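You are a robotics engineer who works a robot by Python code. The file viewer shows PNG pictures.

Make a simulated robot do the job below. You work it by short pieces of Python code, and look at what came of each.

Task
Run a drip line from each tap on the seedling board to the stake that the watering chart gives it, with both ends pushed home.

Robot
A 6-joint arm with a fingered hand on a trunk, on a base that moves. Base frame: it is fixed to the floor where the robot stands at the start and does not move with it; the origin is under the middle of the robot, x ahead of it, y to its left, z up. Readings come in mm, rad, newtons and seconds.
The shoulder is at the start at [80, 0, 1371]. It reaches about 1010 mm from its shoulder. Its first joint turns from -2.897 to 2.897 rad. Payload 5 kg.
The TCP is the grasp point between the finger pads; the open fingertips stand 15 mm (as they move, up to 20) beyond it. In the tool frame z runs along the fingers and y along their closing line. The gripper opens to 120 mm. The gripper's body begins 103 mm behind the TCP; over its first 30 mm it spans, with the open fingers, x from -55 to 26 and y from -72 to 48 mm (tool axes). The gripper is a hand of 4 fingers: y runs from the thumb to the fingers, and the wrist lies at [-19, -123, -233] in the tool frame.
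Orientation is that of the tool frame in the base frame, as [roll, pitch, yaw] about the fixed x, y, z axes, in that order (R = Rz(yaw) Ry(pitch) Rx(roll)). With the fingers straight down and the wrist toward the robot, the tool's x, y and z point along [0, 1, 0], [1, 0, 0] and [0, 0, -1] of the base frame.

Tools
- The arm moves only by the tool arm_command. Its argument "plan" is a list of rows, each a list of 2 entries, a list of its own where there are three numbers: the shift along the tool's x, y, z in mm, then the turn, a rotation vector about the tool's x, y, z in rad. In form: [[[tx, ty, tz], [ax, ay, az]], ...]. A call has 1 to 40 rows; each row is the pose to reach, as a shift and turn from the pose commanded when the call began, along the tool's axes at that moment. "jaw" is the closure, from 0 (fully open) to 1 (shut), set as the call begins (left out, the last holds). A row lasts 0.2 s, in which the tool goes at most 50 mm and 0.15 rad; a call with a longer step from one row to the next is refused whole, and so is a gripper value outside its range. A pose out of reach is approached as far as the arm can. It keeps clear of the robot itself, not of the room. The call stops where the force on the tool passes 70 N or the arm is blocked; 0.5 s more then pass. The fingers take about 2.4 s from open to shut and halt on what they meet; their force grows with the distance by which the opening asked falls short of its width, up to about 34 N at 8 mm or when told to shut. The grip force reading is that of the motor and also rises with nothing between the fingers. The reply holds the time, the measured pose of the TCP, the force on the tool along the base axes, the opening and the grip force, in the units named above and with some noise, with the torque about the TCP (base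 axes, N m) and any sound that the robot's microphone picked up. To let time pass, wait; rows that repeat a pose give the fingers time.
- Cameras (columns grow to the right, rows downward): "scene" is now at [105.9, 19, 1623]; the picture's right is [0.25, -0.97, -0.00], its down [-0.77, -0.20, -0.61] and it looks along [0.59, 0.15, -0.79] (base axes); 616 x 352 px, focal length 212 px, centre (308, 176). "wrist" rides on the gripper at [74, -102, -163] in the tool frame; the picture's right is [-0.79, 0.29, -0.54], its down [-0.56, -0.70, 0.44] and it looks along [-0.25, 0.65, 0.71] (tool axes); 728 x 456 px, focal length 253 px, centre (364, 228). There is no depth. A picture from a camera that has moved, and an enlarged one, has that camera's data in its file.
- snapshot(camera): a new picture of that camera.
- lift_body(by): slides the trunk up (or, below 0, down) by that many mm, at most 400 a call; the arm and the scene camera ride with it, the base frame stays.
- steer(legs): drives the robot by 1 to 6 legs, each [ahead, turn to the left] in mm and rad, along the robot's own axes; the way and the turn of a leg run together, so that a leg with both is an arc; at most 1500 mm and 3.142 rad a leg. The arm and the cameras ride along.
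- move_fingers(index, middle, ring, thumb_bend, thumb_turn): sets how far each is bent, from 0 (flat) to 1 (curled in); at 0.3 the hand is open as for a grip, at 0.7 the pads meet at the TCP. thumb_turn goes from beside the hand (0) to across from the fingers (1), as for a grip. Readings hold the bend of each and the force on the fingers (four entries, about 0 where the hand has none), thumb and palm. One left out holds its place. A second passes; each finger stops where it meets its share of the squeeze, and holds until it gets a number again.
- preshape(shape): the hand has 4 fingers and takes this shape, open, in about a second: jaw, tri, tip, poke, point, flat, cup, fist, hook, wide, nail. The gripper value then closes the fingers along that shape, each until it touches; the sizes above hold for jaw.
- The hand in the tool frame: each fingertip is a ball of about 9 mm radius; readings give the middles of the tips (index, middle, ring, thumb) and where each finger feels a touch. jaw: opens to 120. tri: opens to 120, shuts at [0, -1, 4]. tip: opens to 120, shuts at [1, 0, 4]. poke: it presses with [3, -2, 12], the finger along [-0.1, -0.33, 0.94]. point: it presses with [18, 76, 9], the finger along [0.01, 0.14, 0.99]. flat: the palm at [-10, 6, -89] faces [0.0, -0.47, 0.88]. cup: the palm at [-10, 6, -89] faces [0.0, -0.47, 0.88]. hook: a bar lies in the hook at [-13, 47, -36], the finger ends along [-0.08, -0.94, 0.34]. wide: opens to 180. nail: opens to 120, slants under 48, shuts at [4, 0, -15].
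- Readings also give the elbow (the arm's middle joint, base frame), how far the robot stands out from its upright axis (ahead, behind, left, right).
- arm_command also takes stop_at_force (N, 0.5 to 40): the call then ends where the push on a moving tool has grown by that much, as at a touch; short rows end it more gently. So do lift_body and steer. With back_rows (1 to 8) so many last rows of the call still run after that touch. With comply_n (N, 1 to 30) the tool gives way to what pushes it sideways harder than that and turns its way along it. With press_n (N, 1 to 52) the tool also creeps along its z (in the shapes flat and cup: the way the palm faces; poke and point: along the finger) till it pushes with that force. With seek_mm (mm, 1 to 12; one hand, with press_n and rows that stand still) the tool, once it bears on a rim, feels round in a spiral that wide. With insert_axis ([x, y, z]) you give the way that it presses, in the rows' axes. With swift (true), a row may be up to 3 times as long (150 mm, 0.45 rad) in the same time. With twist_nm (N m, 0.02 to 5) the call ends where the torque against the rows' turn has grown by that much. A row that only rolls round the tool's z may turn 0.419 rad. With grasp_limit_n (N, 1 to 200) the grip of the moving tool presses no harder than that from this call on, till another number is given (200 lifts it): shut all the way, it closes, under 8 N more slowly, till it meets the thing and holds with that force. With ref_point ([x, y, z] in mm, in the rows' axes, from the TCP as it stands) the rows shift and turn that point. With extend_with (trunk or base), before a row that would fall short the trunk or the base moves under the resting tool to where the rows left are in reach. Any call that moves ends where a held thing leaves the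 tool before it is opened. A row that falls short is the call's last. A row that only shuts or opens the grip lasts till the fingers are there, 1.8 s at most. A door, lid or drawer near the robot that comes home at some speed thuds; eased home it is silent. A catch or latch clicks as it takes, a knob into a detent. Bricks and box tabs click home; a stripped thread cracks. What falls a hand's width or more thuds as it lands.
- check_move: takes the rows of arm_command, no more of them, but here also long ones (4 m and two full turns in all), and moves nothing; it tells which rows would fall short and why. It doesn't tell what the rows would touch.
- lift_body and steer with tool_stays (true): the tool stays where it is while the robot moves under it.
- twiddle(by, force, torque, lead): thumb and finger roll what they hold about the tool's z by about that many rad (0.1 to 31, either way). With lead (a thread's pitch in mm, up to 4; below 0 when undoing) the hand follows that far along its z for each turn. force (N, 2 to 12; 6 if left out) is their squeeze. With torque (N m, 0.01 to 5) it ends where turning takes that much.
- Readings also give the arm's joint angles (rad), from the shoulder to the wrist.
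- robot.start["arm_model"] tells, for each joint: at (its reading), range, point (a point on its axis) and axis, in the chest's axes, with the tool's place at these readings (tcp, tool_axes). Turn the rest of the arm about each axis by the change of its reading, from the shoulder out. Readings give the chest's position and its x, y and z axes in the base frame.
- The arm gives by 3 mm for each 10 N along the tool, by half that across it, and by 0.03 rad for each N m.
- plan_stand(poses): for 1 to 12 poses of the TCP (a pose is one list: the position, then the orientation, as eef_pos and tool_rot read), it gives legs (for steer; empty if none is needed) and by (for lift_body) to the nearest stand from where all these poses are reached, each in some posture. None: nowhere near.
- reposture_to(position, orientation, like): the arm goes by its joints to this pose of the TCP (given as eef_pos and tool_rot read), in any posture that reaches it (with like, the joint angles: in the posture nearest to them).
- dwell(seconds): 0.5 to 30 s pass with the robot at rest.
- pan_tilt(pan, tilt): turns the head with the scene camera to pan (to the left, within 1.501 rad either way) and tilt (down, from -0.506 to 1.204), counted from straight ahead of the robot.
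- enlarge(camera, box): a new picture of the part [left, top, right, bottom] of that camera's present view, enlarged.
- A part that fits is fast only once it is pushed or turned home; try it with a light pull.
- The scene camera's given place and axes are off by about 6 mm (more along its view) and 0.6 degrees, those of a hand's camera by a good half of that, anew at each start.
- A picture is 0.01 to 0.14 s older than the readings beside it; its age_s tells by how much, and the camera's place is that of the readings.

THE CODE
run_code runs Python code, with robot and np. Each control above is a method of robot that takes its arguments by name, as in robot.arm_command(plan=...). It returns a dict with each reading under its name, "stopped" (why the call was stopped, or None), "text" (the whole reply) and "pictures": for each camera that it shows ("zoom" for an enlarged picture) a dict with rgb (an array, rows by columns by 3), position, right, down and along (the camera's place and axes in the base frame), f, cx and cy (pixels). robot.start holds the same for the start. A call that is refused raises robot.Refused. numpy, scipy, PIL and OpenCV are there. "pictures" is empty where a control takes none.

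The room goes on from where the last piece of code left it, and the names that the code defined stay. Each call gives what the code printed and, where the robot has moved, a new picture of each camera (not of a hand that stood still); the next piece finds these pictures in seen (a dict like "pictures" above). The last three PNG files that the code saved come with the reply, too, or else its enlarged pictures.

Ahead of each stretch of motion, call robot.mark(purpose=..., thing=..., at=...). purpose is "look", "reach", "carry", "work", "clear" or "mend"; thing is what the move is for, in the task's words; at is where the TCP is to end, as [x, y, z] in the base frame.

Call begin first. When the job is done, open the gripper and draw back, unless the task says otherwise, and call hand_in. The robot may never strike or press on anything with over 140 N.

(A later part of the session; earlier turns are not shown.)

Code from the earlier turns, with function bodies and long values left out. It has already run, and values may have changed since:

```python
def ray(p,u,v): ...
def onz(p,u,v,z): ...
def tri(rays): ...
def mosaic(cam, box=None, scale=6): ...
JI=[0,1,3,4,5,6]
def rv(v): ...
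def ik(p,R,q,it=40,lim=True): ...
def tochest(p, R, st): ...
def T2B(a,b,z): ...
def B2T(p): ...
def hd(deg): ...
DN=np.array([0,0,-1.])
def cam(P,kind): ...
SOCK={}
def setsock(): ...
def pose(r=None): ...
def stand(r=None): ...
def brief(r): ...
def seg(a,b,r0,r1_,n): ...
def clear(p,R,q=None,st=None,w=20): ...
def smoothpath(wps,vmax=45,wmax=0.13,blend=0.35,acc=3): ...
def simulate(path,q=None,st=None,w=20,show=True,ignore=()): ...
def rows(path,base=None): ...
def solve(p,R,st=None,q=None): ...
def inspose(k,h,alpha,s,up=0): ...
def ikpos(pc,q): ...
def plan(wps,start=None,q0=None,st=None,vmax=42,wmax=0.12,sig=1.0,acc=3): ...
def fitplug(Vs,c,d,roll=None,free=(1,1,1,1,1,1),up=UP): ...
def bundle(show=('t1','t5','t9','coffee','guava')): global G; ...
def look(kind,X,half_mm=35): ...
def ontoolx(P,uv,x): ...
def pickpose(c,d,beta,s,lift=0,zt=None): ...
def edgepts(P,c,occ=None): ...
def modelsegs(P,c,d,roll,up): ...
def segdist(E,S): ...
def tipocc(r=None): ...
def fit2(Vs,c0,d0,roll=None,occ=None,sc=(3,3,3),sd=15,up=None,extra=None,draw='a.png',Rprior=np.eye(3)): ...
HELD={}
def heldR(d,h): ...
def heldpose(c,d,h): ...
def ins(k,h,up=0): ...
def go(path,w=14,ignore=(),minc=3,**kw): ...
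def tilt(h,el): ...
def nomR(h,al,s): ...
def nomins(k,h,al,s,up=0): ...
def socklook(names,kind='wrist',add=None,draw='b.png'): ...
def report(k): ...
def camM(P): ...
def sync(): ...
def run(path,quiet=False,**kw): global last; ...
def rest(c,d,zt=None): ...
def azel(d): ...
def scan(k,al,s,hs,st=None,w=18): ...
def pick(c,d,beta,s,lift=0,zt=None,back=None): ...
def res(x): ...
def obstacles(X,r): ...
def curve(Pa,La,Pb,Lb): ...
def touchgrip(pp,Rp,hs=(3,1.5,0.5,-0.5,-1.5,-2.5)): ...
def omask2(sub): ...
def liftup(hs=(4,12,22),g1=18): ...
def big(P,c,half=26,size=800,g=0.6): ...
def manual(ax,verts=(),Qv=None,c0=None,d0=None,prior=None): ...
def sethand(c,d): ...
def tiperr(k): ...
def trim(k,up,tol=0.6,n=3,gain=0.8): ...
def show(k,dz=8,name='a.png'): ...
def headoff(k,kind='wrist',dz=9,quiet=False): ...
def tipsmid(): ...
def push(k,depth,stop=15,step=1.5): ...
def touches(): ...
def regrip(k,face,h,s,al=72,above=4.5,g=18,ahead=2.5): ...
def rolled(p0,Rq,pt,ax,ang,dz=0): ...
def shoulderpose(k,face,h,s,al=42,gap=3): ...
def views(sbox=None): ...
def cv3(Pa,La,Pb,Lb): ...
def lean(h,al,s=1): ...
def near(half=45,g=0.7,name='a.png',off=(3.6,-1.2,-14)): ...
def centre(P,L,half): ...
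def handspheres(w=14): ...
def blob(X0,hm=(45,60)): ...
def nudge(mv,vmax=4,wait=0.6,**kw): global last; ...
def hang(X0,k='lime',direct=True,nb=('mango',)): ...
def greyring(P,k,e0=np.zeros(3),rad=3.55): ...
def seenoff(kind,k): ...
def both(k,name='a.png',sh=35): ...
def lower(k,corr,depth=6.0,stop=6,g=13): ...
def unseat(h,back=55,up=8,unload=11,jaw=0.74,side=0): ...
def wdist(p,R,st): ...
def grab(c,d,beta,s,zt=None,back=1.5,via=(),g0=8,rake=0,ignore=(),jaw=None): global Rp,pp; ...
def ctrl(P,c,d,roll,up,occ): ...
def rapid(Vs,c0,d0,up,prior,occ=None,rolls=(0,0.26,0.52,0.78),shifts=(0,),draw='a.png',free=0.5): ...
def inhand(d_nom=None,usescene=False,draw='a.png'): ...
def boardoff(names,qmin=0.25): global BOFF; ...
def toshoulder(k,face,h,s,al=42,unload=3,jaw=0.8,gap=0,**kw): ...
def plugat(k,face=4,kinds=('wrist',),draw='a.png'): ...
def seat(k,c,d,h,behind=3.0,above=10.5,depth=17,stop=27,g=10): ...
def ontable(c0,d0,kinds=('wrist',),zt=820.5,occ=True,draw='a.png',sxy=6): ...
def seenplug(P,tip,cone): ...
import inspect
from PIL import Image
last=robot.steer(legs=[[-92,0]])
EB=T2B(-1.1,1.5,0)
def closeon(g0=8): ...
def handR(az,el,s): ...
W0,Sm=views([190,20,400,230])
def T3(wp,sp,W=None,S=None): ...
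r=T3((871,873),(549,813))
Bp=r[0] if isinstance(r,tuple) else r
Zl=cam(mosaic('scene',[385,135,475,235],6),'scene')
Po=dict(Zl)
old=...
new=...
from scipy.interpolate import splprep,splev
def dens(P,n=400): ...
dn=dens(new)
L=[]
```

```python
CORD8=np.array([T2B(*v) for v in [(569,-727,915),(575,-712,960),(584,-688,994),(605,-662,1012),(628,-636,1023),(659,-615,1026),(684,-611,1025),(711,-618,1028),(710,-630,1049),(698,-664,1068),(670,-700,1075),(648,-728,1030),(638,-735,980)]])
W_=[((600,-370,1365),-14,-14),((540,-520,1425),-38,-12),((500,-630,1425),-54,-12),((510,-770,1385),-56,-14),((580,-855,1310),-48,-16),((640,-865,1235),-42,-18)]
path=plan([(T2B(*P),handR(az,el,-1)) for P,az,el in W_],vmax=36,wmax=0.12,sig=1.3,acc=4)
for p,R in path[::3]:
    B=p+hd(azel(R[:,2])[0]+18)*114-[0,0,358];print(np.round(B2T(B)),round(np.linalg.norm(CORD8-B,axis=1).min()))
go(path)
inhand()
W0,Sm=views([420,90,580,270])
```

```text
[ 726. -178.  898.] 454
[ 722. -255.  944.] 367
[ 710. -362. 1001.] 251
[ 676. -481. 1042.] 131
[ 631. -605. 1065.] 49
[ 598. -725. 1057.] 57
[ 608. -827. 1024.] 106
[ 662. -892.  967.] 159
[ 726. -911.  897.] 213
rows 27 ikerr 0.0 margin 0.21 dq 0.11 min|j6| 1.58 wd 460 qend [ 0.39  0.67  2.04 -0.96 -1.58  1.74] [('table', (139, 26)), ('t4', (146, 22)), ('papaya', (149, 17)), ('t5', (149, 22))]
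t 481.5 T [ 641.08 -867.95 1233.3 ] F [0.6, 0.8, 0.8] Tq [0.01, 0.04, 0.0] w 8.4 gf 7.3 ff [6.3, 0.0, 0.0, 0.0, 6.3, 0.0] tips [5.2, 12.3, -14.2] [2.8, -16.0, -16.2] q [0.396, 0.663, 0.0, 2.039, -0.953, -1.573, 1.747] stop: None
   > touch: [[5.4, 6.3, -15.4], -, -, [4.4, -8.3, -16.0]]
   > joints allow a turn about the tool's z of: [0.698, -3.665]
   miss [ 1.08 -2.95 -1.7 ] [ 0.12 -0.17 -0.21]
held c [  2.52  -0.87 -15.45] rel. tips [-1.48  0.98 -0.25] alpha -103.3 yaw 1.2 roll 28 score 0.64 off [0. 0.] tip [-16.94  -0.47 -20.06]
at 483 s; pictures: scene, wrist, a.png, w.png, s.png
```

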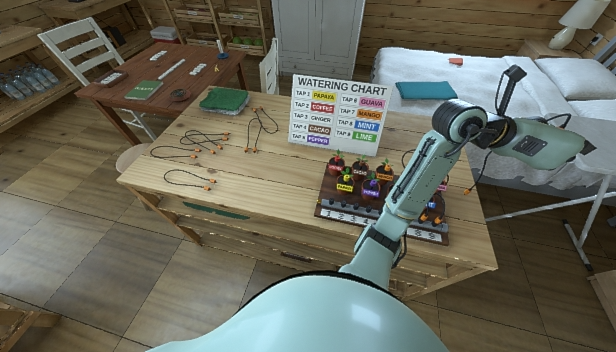

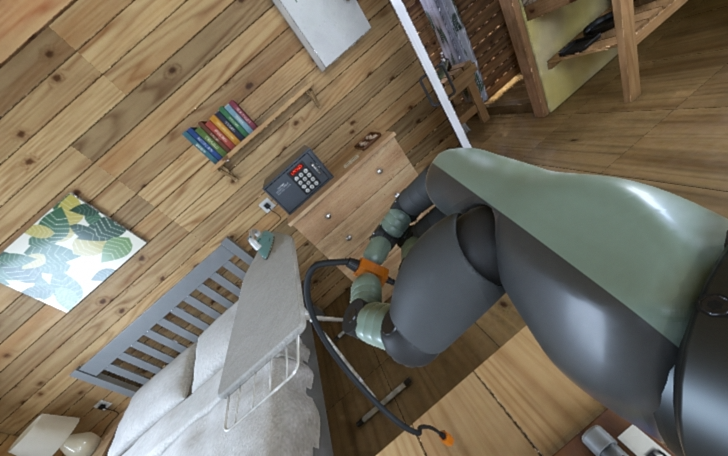

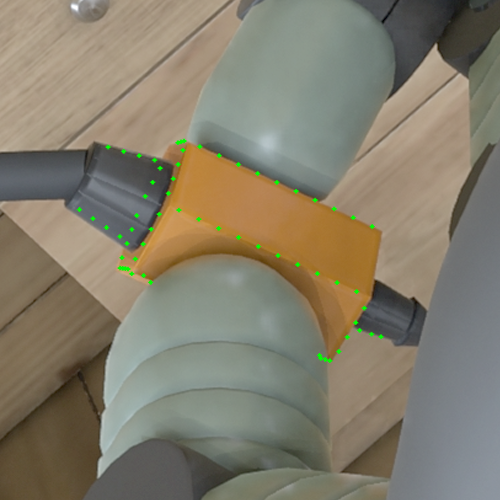

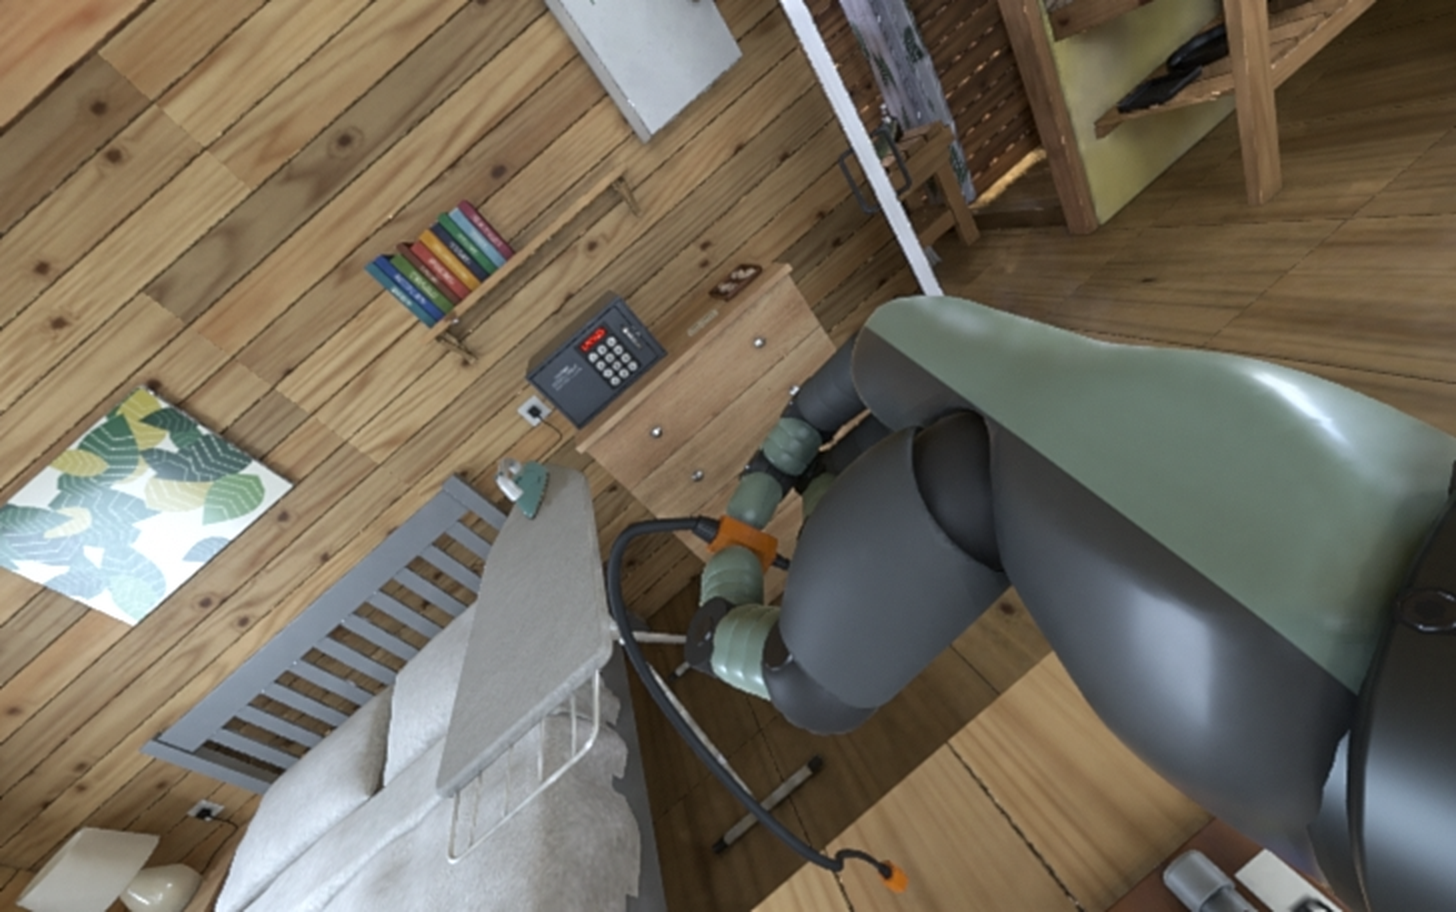

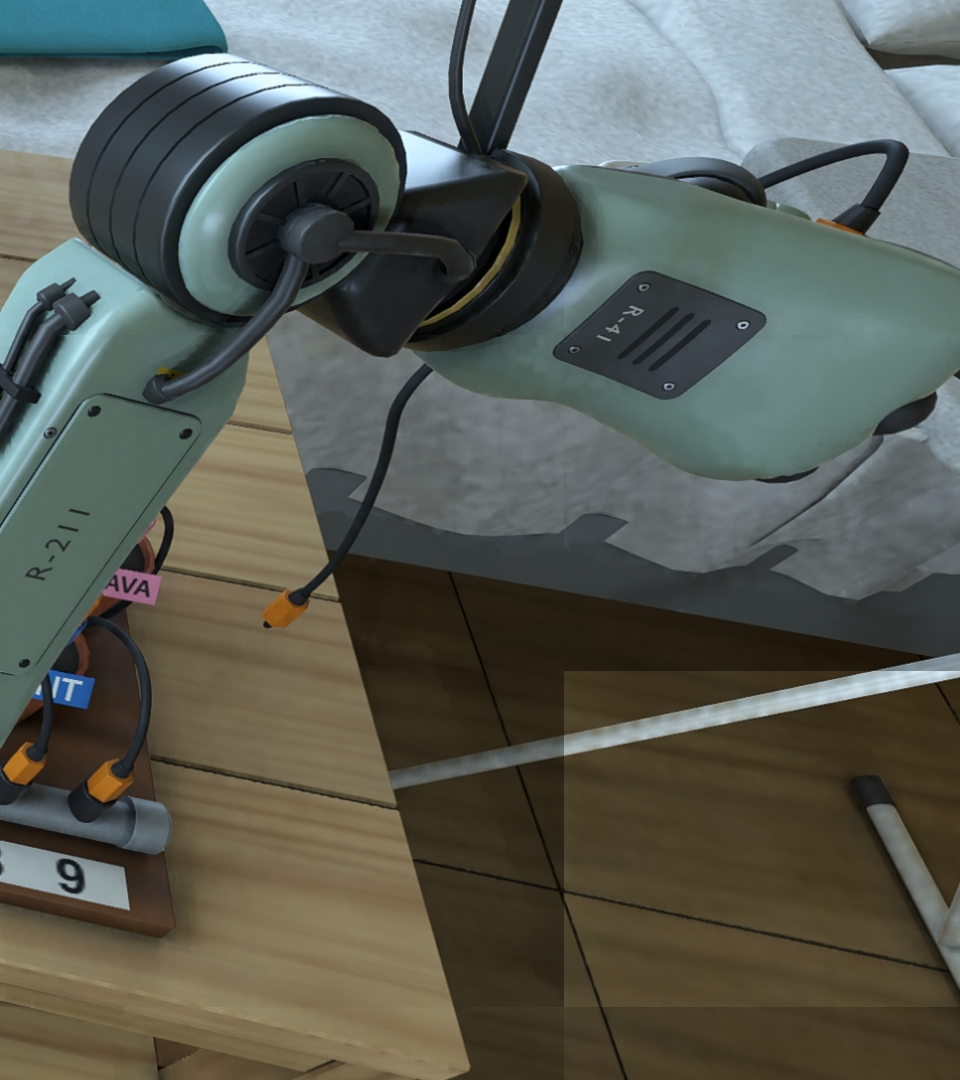

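```python
r=T3((894,876),(286,610));Bp=r[0];print(B2T(Bp),r[1],B2T(Bp-pose()[0]))
for wp,sp in (((880,866),(308,593)),((838,860),(395,420)),((610,580),None)):
    if sp: r=T3(wp,sp);print(B2T(r[0]),r[1])
print(np.round(azel(pose()[1]@HELD['d'])))
print(B2T(onz(Sm,342,603,820)),B2T(onz(Sm,398,808,820)),B2T(onz(Sm,470,1068,820)))
```

```text
[ 733.97 -904.75  870.46] [0.15060654078111868, 0.15060654078114155] [  92.89  -36.79 -362.83]
[ 735.44 -907.83  888.61] [0.3318614507302608, 0.3318614507302267]
[ 707.02 -844.86 1063.89] [0.8644454170340651, 0.8644454170340077]
[140. -59.]
[ 791.97 -978.32  820.  ] [ 637.83 -977.88  820.  ] [ 483.32 -977.94  820.  ]
at 483 s; pictures: none, as the robot has not moved
```

```python
BOFF=EB.copy();H=-28
Rt=handR(H,-4,-1);tip=HELD['c']+20*HELD['d']
pt=SOCK['t7']+BOFF+[0,0,16]-Rt@tip
W_=[((636,-874,1195),-44,-18),((565,-888,1125),-55,-16),((500,-878,1055),-62,-14),((488,-810,995),-58,-10),((530,-725,955),-42,-7)]
path=plan([(T2B(*P),handR(az,el,-1)) for P,az,el in W_]+[(pt+[0,0,12],Rt),(pt,Rt)],vmax=30,wmax=0.11,sig=1.0,acc=3)
qq=np.array(last['joint angles'])
for p,R in path[::3]:
    qq=ik(*tochest(p,R,stand()),qq)[0];print(np.round(B2T(p)),qq[JI])
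go(path+[path[-1]])
inhand()
W0,Sm=views([385,135,505,270])
```

```text
[ 639. -869. 1224.] [ 0.39  0.65  2.03 -0.97 -1.56  1.77]
[ 600. -881. 1160.] [ 0.41  0.5   2.03 -1.07 -1.52  1.93]
[ 539. -883. 1097.] [ 0.42  0.33  2.05 -1.19 -1.5   2.12]
[ 497. -851. 1033.] [ 0.38  0.13  2.08 -1.28 -1.48  2.34]
[ 503. -782.  983.] [ 0.23 -0.05  2.09 -1.35 -1.42  2.55]
[ 547. -718.  947.] [ 0.1  -0.15  2.04 -1.37 -1.25  2.71]
[ 587. -692.  914.] [ 0.09 -0.17  1.93 -1.4  -1.06  2.84]
rows 20 ikerr 0.0 margin 0.16 dq 0.09 min|j6| 1.06 wd 491 qend [ 0.09 -0.17  1.93 -1.4  -1.06  2.84] [('t7', (8, 19)), ('t8', (12, 18)), ('pipe', (13, 18)), ('pot ginger', (15, 19))]
t 487.1 T [ 584.63 -691.41  914.13] F [-0.2, -0.1, -0.5] Tq [0.02, 0.03, 0.0] w 8.3 gf 6.7 ff [8.3, 0.0, 0.1, 0.0, 8.0, 0.0] tips [5.2, 12.3, -14.2] [3.1, -15.0, -17.5] q [0.089, -0.176, 0.0, 1.943, -1.389, -1.065, 2.841] stop: None
   > touch: [[5.1, 6.4, -14.6], -, -, [3.1, -7.4, -15.8]]
   > joints allow a turn about the tool's z of: [1.047, -1.047]
   miss [-2.17  0.57  0.35] [ 0.2   0.37 -0.1 ]
held c [  1.94  -0.4  -14.88] rel. tips [-2.21  0.95  0.97] alpha -108.3 yaw -1.6 roll 27 score 0.70 off [0. 0.] tip [-17.05  -0.94 -21.16]
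at 493 s; pictures: scene, wrist, a.png, w.png, s.png
```

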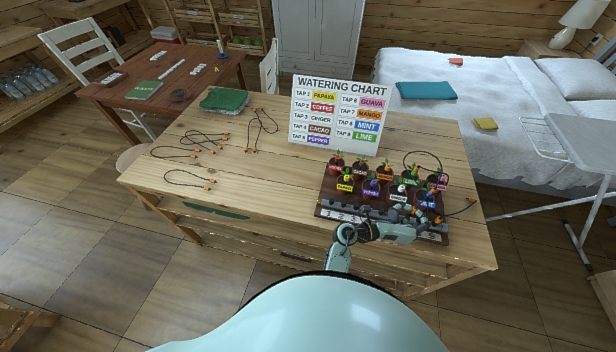

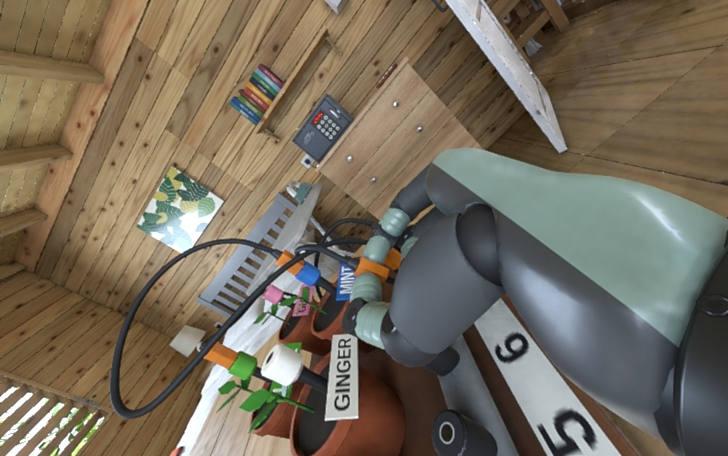

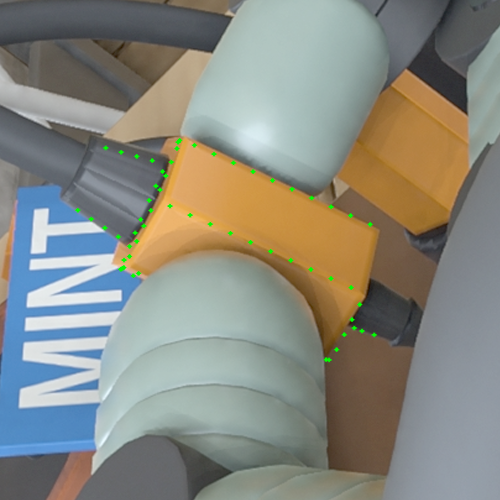

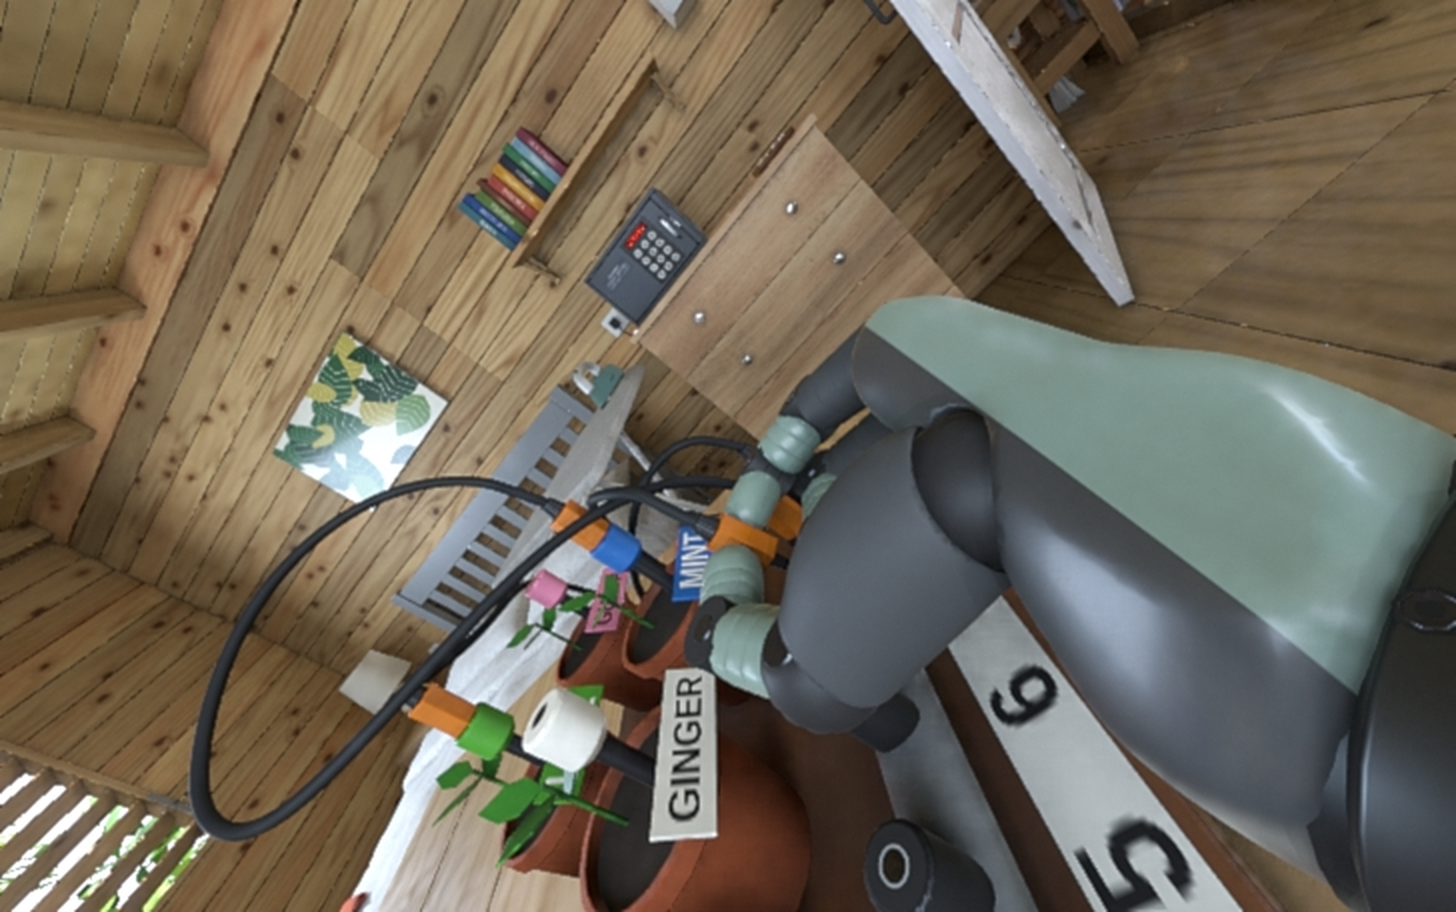

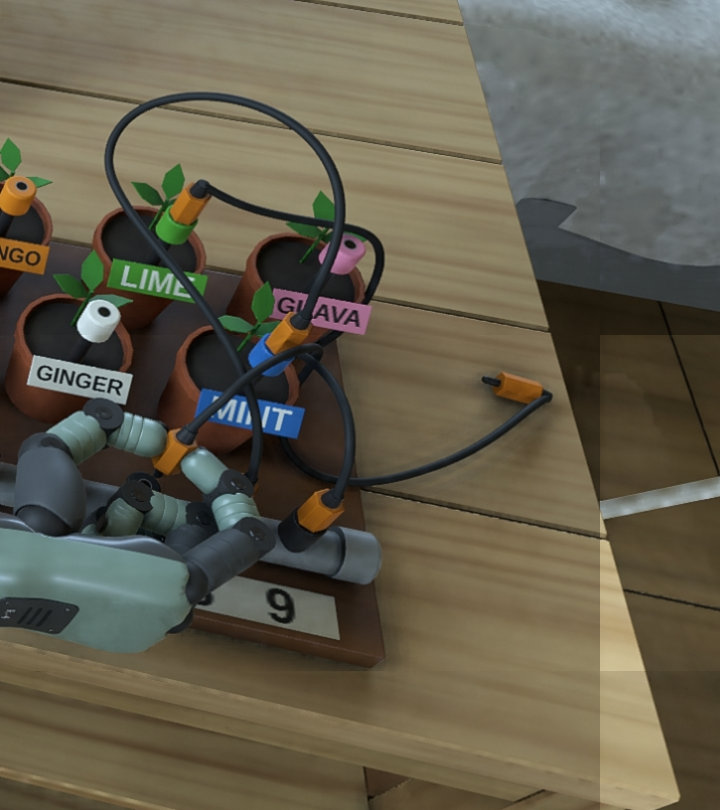

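```python
Za=cam(mosaic('scene',[400,180,485,240],6),'scene');Image.fromarray(Za['rgb']).resize((1360,960),Image.LANCZOS).save('s.png')
Zb=cam(mosaic('wrist',[270,195,420,300],6),'wrist');Image.fromarray(Zb['rgb']).resize((1350,945),Image.LANCZOS).save('w.png')
print(B2T(tiperr('t7')),np.round(azel(pose()[1]@HELD['d'])))
Qa,Qb=both('t7')
```

```text
[-2.98  1.63 16.48] [148. -67.]
at 502 s; pictures: s.png, w.png, a.png
```

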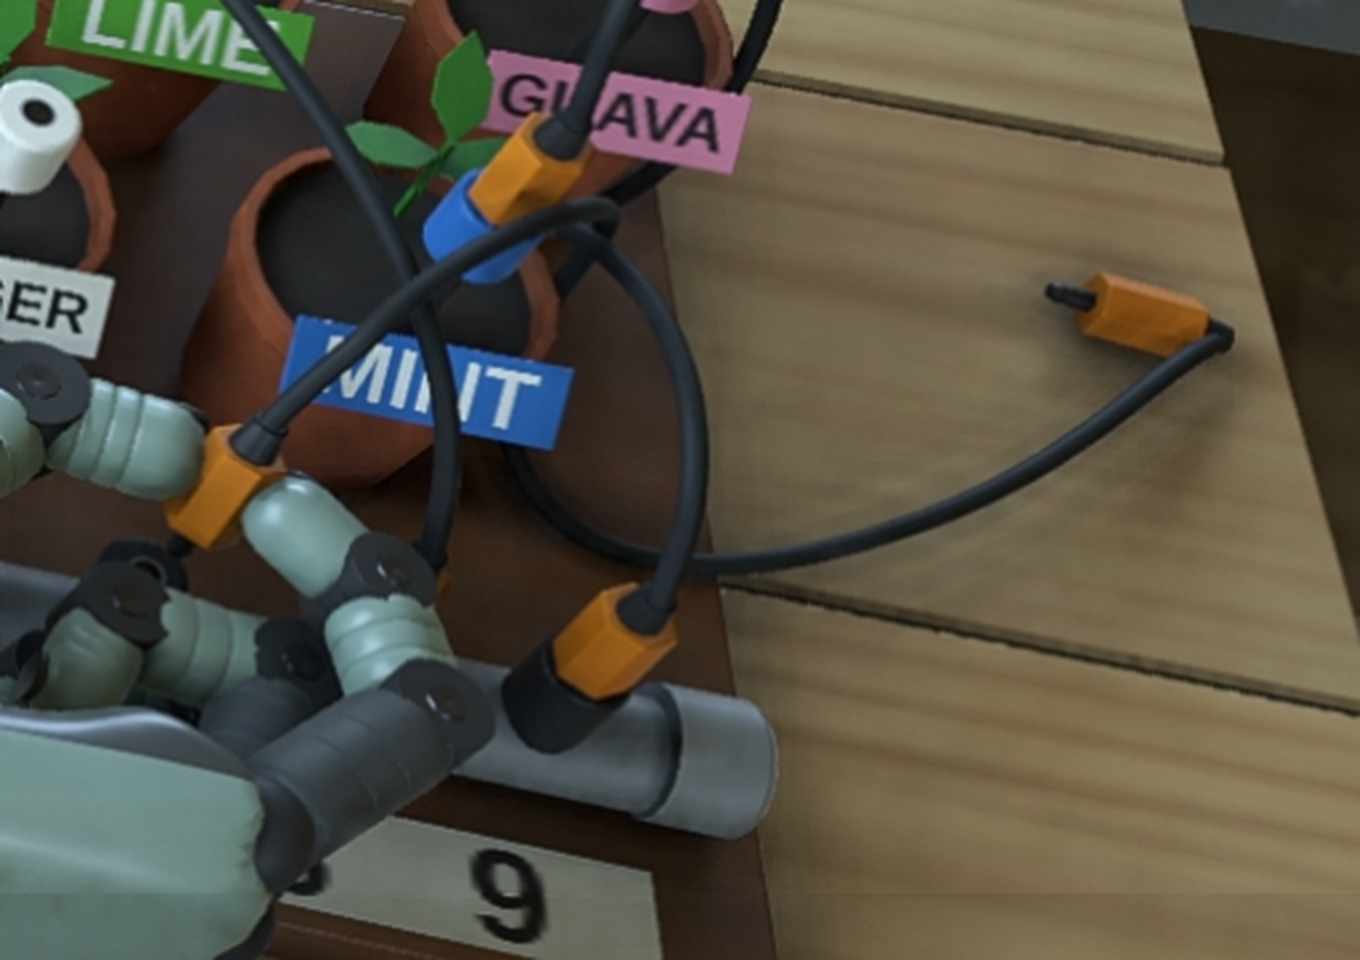

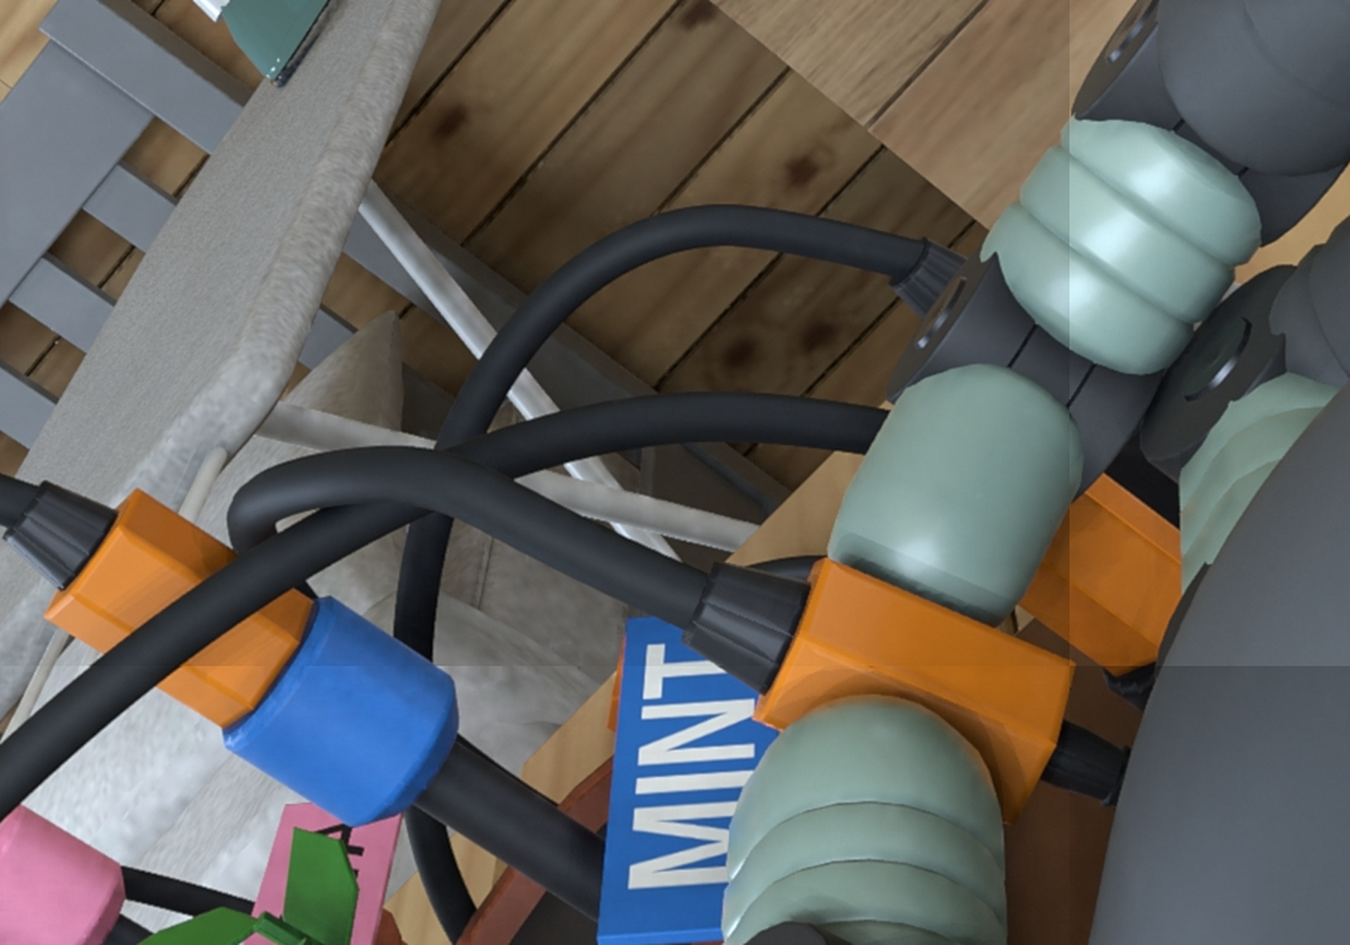

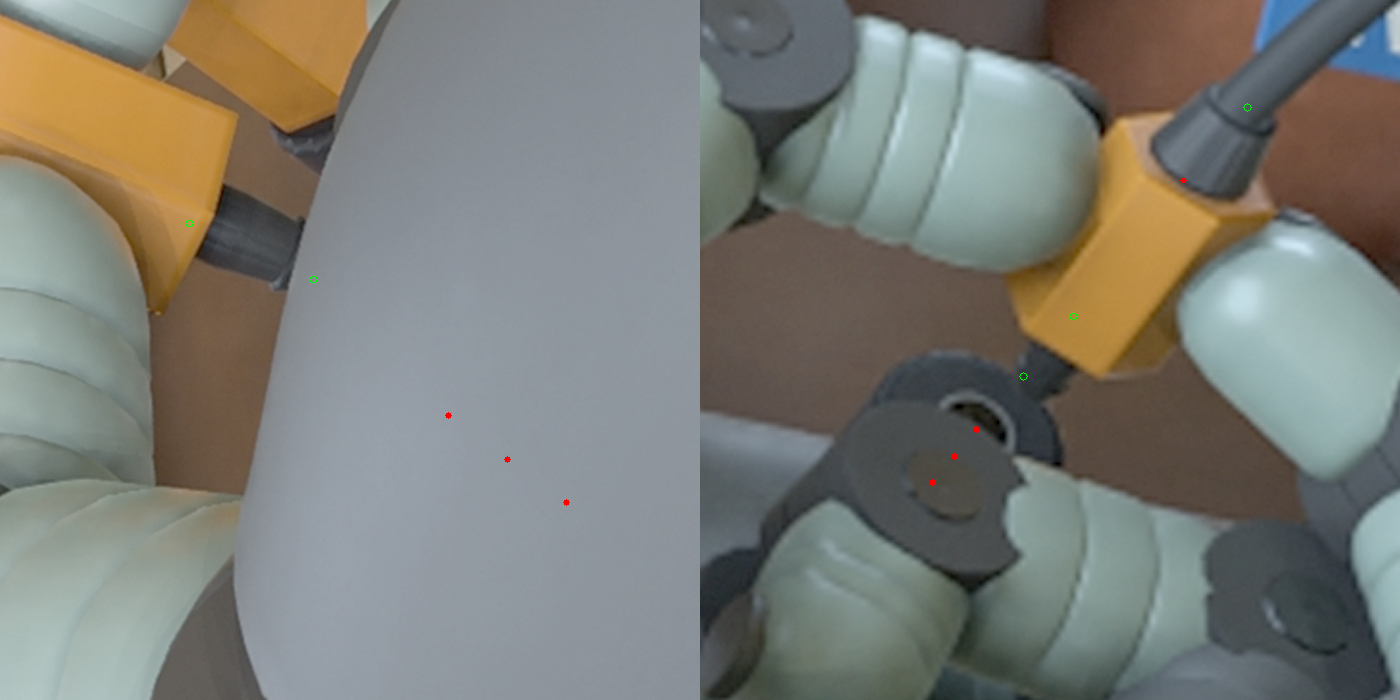

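```python
inhand(usescene=True)
print('tiperr',B2T(tiperr('t7')),np.round(azel(pose()[1]@HELD['d']),1))
for k in ('t5','ginger'):
    try: print(k,'wrist',B2T(seenoff('wrist',k)))
    except Exception as e: print(k,e)
for k in ('t1','t2','ginger','pepper'):
    try: print(k,'scene',B2T(seenoff('scene',k)))
    except Exception as e: print(k,e)
```

```text
held c [  1.89  -0.63 -15.64] rel. tips [-2.26  0.72  0.21] alpha -112.0 yaw 1.0 roll 31 score 0.76 off [0.08 0.23] tip [-16.66  -0.27 -23.12]
tiperr [-5.    1.95 17.01] [153.9 -63.6]
t5 wrist [-0.42  1.05  0.  ]
ginger wrist [0.44 0.19 0.  ]
t1 scene [-1.16  1.44  0.  ]
t2 scene [-1.16  1.47  0.  ]
ginger scene [-1.15  1.55  0.  ]
pepper scene [-1.12  1.52  0.  ]
at 512 s; pictures: a.png
```

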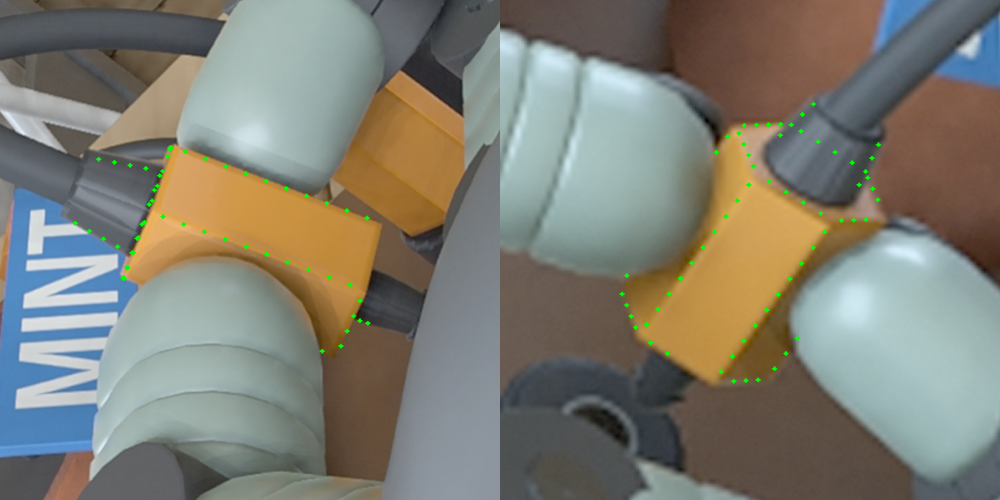

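```python
BOFF=T2B(-0.7,1.25,0)
pn,Rn=pose();e=tiperr('t7')
pA=pn-e+[0,0,2.5]+hd(H)*0.8
for dz in (0,-5.5):
    print(dz,[(a,round(b,1)) for a,b in sorted(clear(pA+[0,0,dz],Rn,None,stand(),14).items(),key=lambda t:t[1])[:4]])
path=plan([(pn-e*[1,1,0.45]+hd(H)*0.6,Rn),(pA,Rn)],vmax=5,sig=0.4)
run(path+[path[-1]],grasp_limit_n=30)
inhand(usescene=True)
print('tiperr',B2T(tiperr('t7')),np.round(azel(pose()[1]@HELD['d']),1))
```

```text
0 [('pipe', np.float64(-0.5)), ('t7', np.float64(-0.2)), ('t8', np.float64(7.2)), ('pot ginger', np.float64(8.8))]
-5.5 [('t7', np.float64(-4.0)), ('pipe', np.float64(-3.6)), ('t6', np.float64(4.4)), ('t8', np.float64(7.2))]
t 516.1 T [ 590.08 -693.17  900.15] F [-1.0, 0.7, -1.1] Tq [0.02, -0.02, -0.02] w 8.3 gf 13.7 ff [13.4, 0.1, 0.0, 0.0, 12.2, 0.0] tips [5.2, 12.3, -14.2] [4.2, -15.0, -17.5] q [0.094, -0.166, 0.0, 1.89, -1.41, -1.052, 2.883] stop: None
   > touch: [[4.1, 5.9, -15.2], -, -, [3.0, -8.2, -16.9]]
   > joints allow a turn about the tool's z of: [0.873, -1.047]
   miss [-0.65  0.82  0.53] [ 0.03 -0.03 -0.01]
held c [  1.82  -0.39 -15.74] rel. tips [-2.88  0.96  0.11] alpha -112.3 yaw 0.8 roll 29 score 0.76 off [0.33 0.21] tip [-16.68  -0.12 -23.33]
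tiperr [-0.19  0.41  3.01] [153.3 -63.3]
at 519 s; pictures: scene, wrist, a.png
```

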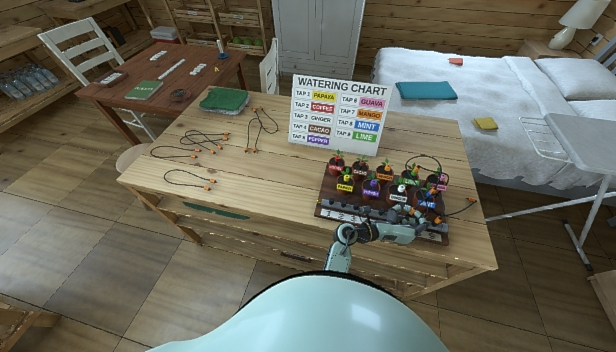

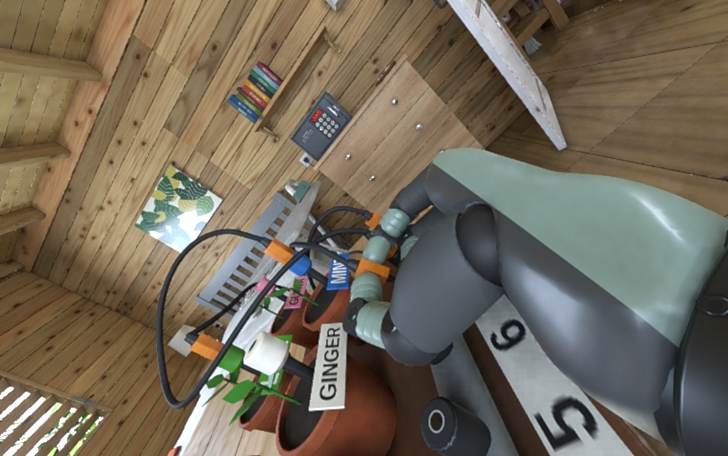

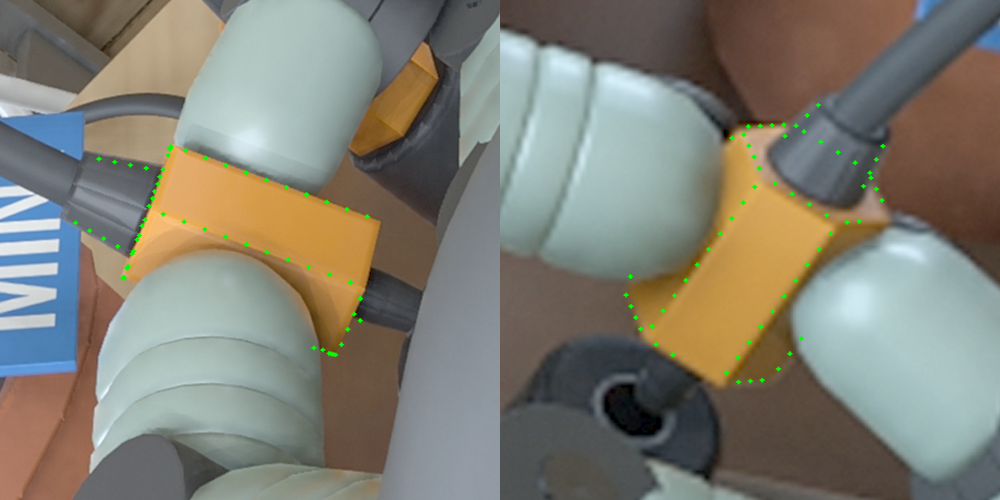

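```python
robot.mark(purpose='work',thing='drip line end into tap 7',at=(pose()[0]-hd(H)*10-[0,0,7]).round().tolist())
pn,Rn=pose();m=(np.array(last['fingertips'][0])+last['fingertips'][3])/2;P0=pn+Rn@m
e=tiperr('t7');lat=-e*[1,1,0]+hd(H)*0.3
rowsP=[(0.3,0,1.5,0),(0.8,0,3.0,0),(1,0,4.3,0),(1,0.03,5.0,0.5),(1,0.15,5.2,2),(1,0.35,5.2,4),(1,0.55,5.2,6),(1,0.75,5.2,7.5),(1,0.92,5.2,8.6),(1,1,5.3,9),(1,1,5.3,9)]
path=[]
for fl,fb,dz,pitch in rowsP:
    R=rv(hd(H+90)*np.radians(pitch))@Rn;path.append((P0+lat*fl-hd(H)*10.0*fb-[0,0,dz]-R@m,R))
print(np.round(azel(path[-1][1][:,2])))
run(path,stop_at_force=6,grasp_limit_n=16)
d_guess=pose()[1].T@DN;inhand(d_nom=d_guess,usescene=True)
print('tiperr',B2T(tiperr('t7')),np.round(azel(pose()[1]@HELD['d']),1))
```

```text
[-28. -13.]
t 521.2 T [ 589.8  -691.84  895.95] F [0.8, 1.1, 3.4] Tq [0.06, 0.02, -0.02] w 7.4 gf 16.2 ff [12.7, 0.0, 0.0, 0.0, 13.5, 0.1] tips [4.8, 11.1, -15.4] [4.2, -15.0, -17.5] q [0.093, -0.162, 0.0, 1.913, -1.346, -1.073, 2.796] stop: stopped in row 7: the force on the tool changed by as much as was asked; the commanded pose now lies on the row's line, as far along as the tool got
   > touch: [[4.7, 5.6, -15.2], -, -, [3.9, -6.6, -17.2]]
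   > joints allow a turn about the tool's z of: [1.047, -1.222]
   > stopped in row 7: the force on the tool changed by as much as was asked; the commanded pose now lies on the row's line, as far along as the tool got
   miss [ 9.07 -3.34  3.44] [-0.78 -5.68 -0.06]
held c [  0.5   -1.06 -11.54] rel. tips [-4.    0.89  4.91] alpha -85.6 yaw -1.7 roll 15 score 0.30 off [0.18 0.65] tip [-19.43  -1.66 -10.02]
tiperr [10.86 -2.57 -4.27] [122.9 -86.3]
at 521 s; pictures: scene, wrist, a.png
```

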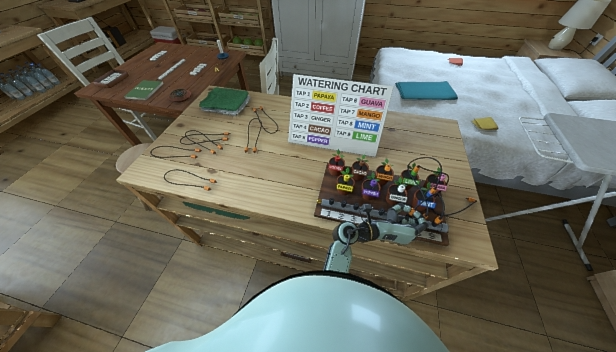

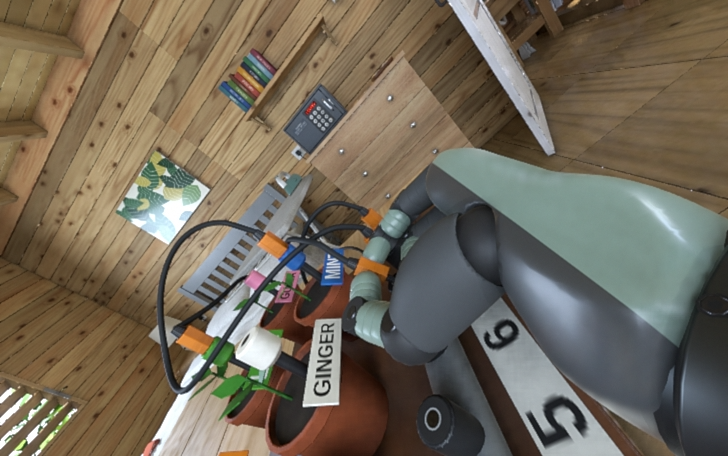

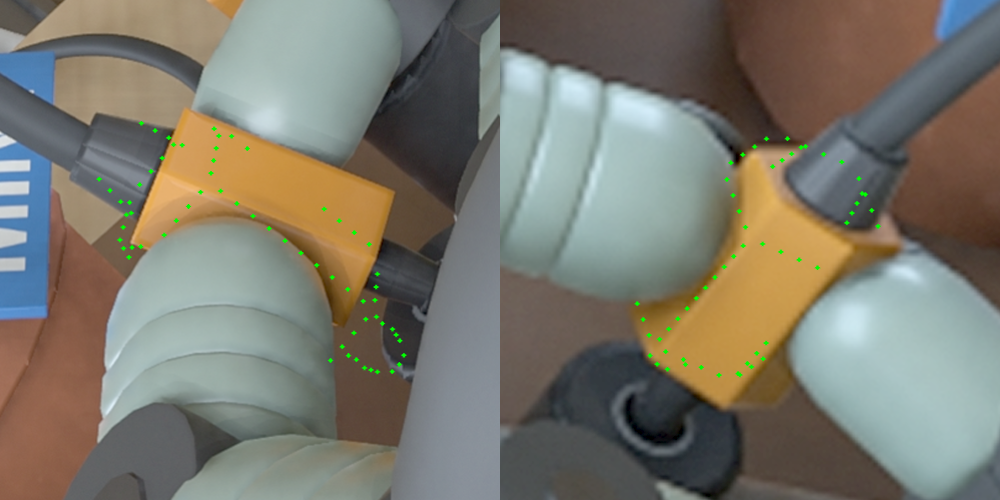

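```python
sethand_=HELD.update(c=np.array([1.9,-0.8,-16.0]),d=np.array([-np.sin(np.radians(110)),0,np.cos(np.radians(110))]),roll=np.radians(29))
inhand(usescene=True)
print('tiperr',B2T(tiperr('t7')),np.round(azel(pose()[1]@HELD['d']),1))
pn,Rn=pose();m=(np.array(last['fingertips'][0])+last['fingertips'][3])/2;P0=pn+Rn@m;print('pinch',B2T(P0-SOCK['t7']-BOFF))
```

```text
held c [  2.89  -0.37 -16.11] rel. tips [-1.61  1.58  0.34] alpha -111.5 yaw -0.4 roll 28 score 0.73 off [1.02 0.74] tip [-15.73  -0.51 -23.43]
tiperr [-0.97  2.45  1.19] [150.8 -60.9]
pinch [ 8.16 -0.84 20.31]
at 521 s; pictures: a.png
```

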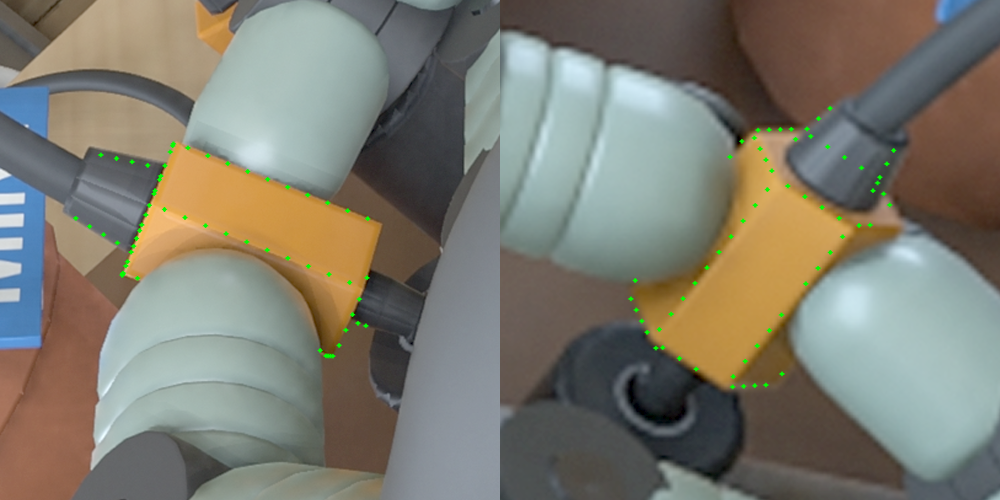

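```python
goal=SOCK['t7']+BOFF+hd(H+90)*1.6-hd(H)*1.5;goal[2]=P0[2]-0.6
path=[(pn,Rn)]
for f in (0.08,0.22,0.4,0.58,0.76,0.92,1,1,1):
    R=rv(hd(H+90)*np.radians(5.5*f))@Rn;path.append((P0+(goal-P0)*f-R@m,R))
run(path,stop_at_force=9,grasp_limit_n=8)
pn,Rn=pose();m=(np.array(last['fingertips'][0])+last['fingertips'][3])/2;P0=pn+Rn@m;print('pinch',B2T(P0-SOCK['t7']-BOFF))
dg=SOCK['t7']+BOFF-[0,0,1]-P0;dg/=np.linalg.norm(dg);dg=Rn.T@dg;dg[1]=0;dg/=np.linalg.norm(dg)
HELD.update(c=m+[0,0.8,0]+dg*2,d=dg);inhand(usescene=True)
print('tiperr',B2T(tiperr('t7')),np.round(azel(pose()[1]@HELD['d']),1))
```

```text
t 523.8 T [ 580.07 -690.35  891.92] F [-0.2, 0.3, 0.9] Tq [0.03, 0.03, -0.02] w 6.6 gf 4.3 ff [2.9, 0.0, 0.0, 0.1, 2.9, 0.0] tips [4.5, 11.8, -15.6] [3.1, -14.5, -17.7] q [0.089, -0.178, 0.0, 1.988, -1.232, -1.129, 2.627] stop: None
   > mean force: [1.21, -0.16, 0.74]
   > touch: [[3.9, 6.6, -11.9], -, -, [1.8, -7.1, -15.9]]
   > joints allow a turn about the tool's z of: [1.222, -1.047]
   miss [-0.37 -1.8  -1.95] [-0.    0.51  0.01]
pinch [-1.48 -0.07 17.25]
held c [  0.49  -0.31 -14.07] rel. tips [-3.31  1.04  2.58] alpha -74.9 yaw -1.8 roll 29 score 0.39 off [ 0.6  -0.34] tip [-18.81  -0.93  -8.86]
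tiperr [ 0.3  -1.49 -6.55] [ 22.8 -87.7]
at 524 s; pictures: scene, wrist, a.png
```

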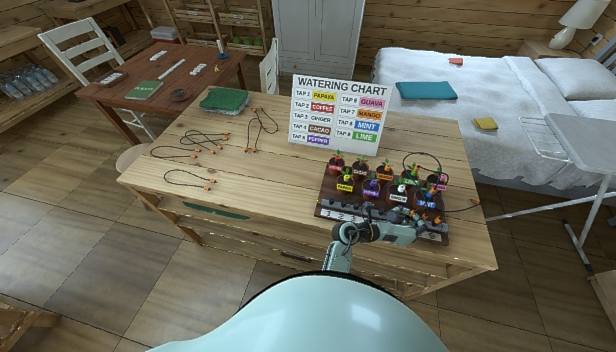

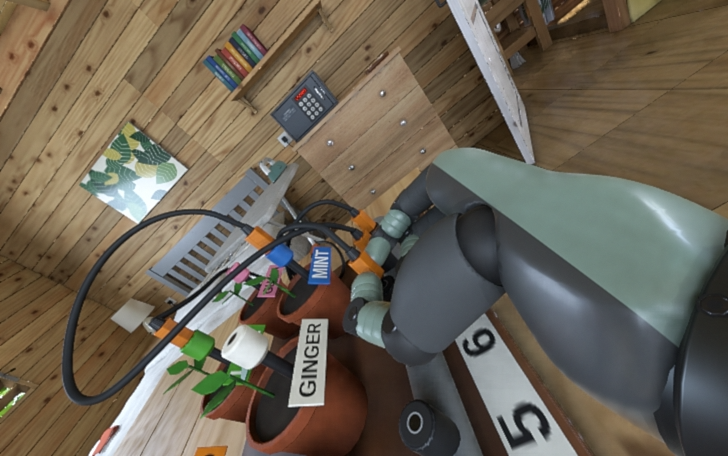

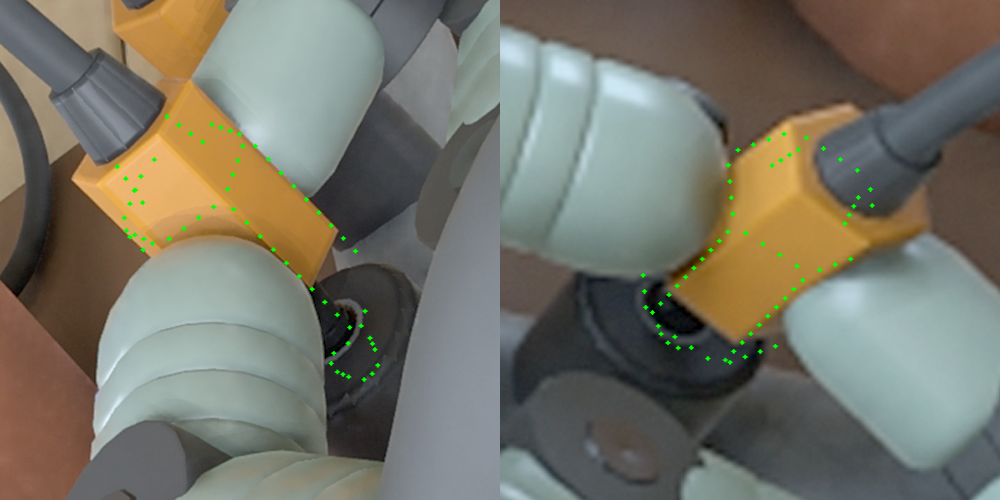

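```python
HELD.update(c=HELD['c']-HELD['d']*6);inhand(usescene=True)
print('tiperr',B2T(tiperr('t7')),np.round(azel(pose()[1]@HELD['d']),1))
W0,Sm=views([385,135,505,270])
```

```text
held c [  7.53   0.08 -15.72] rel. tips [3.73 1.43 0.93] alpha -85.4 yaw -9.7 roll 29 score 0.69 off [0.61 0.58] tip [-12.13  -3.28 -14.15]
tiperr [-1.73  2.26  1.19] [104.5 -76.8]
at 524 s; pictures: a.png, w.png, s.png
```

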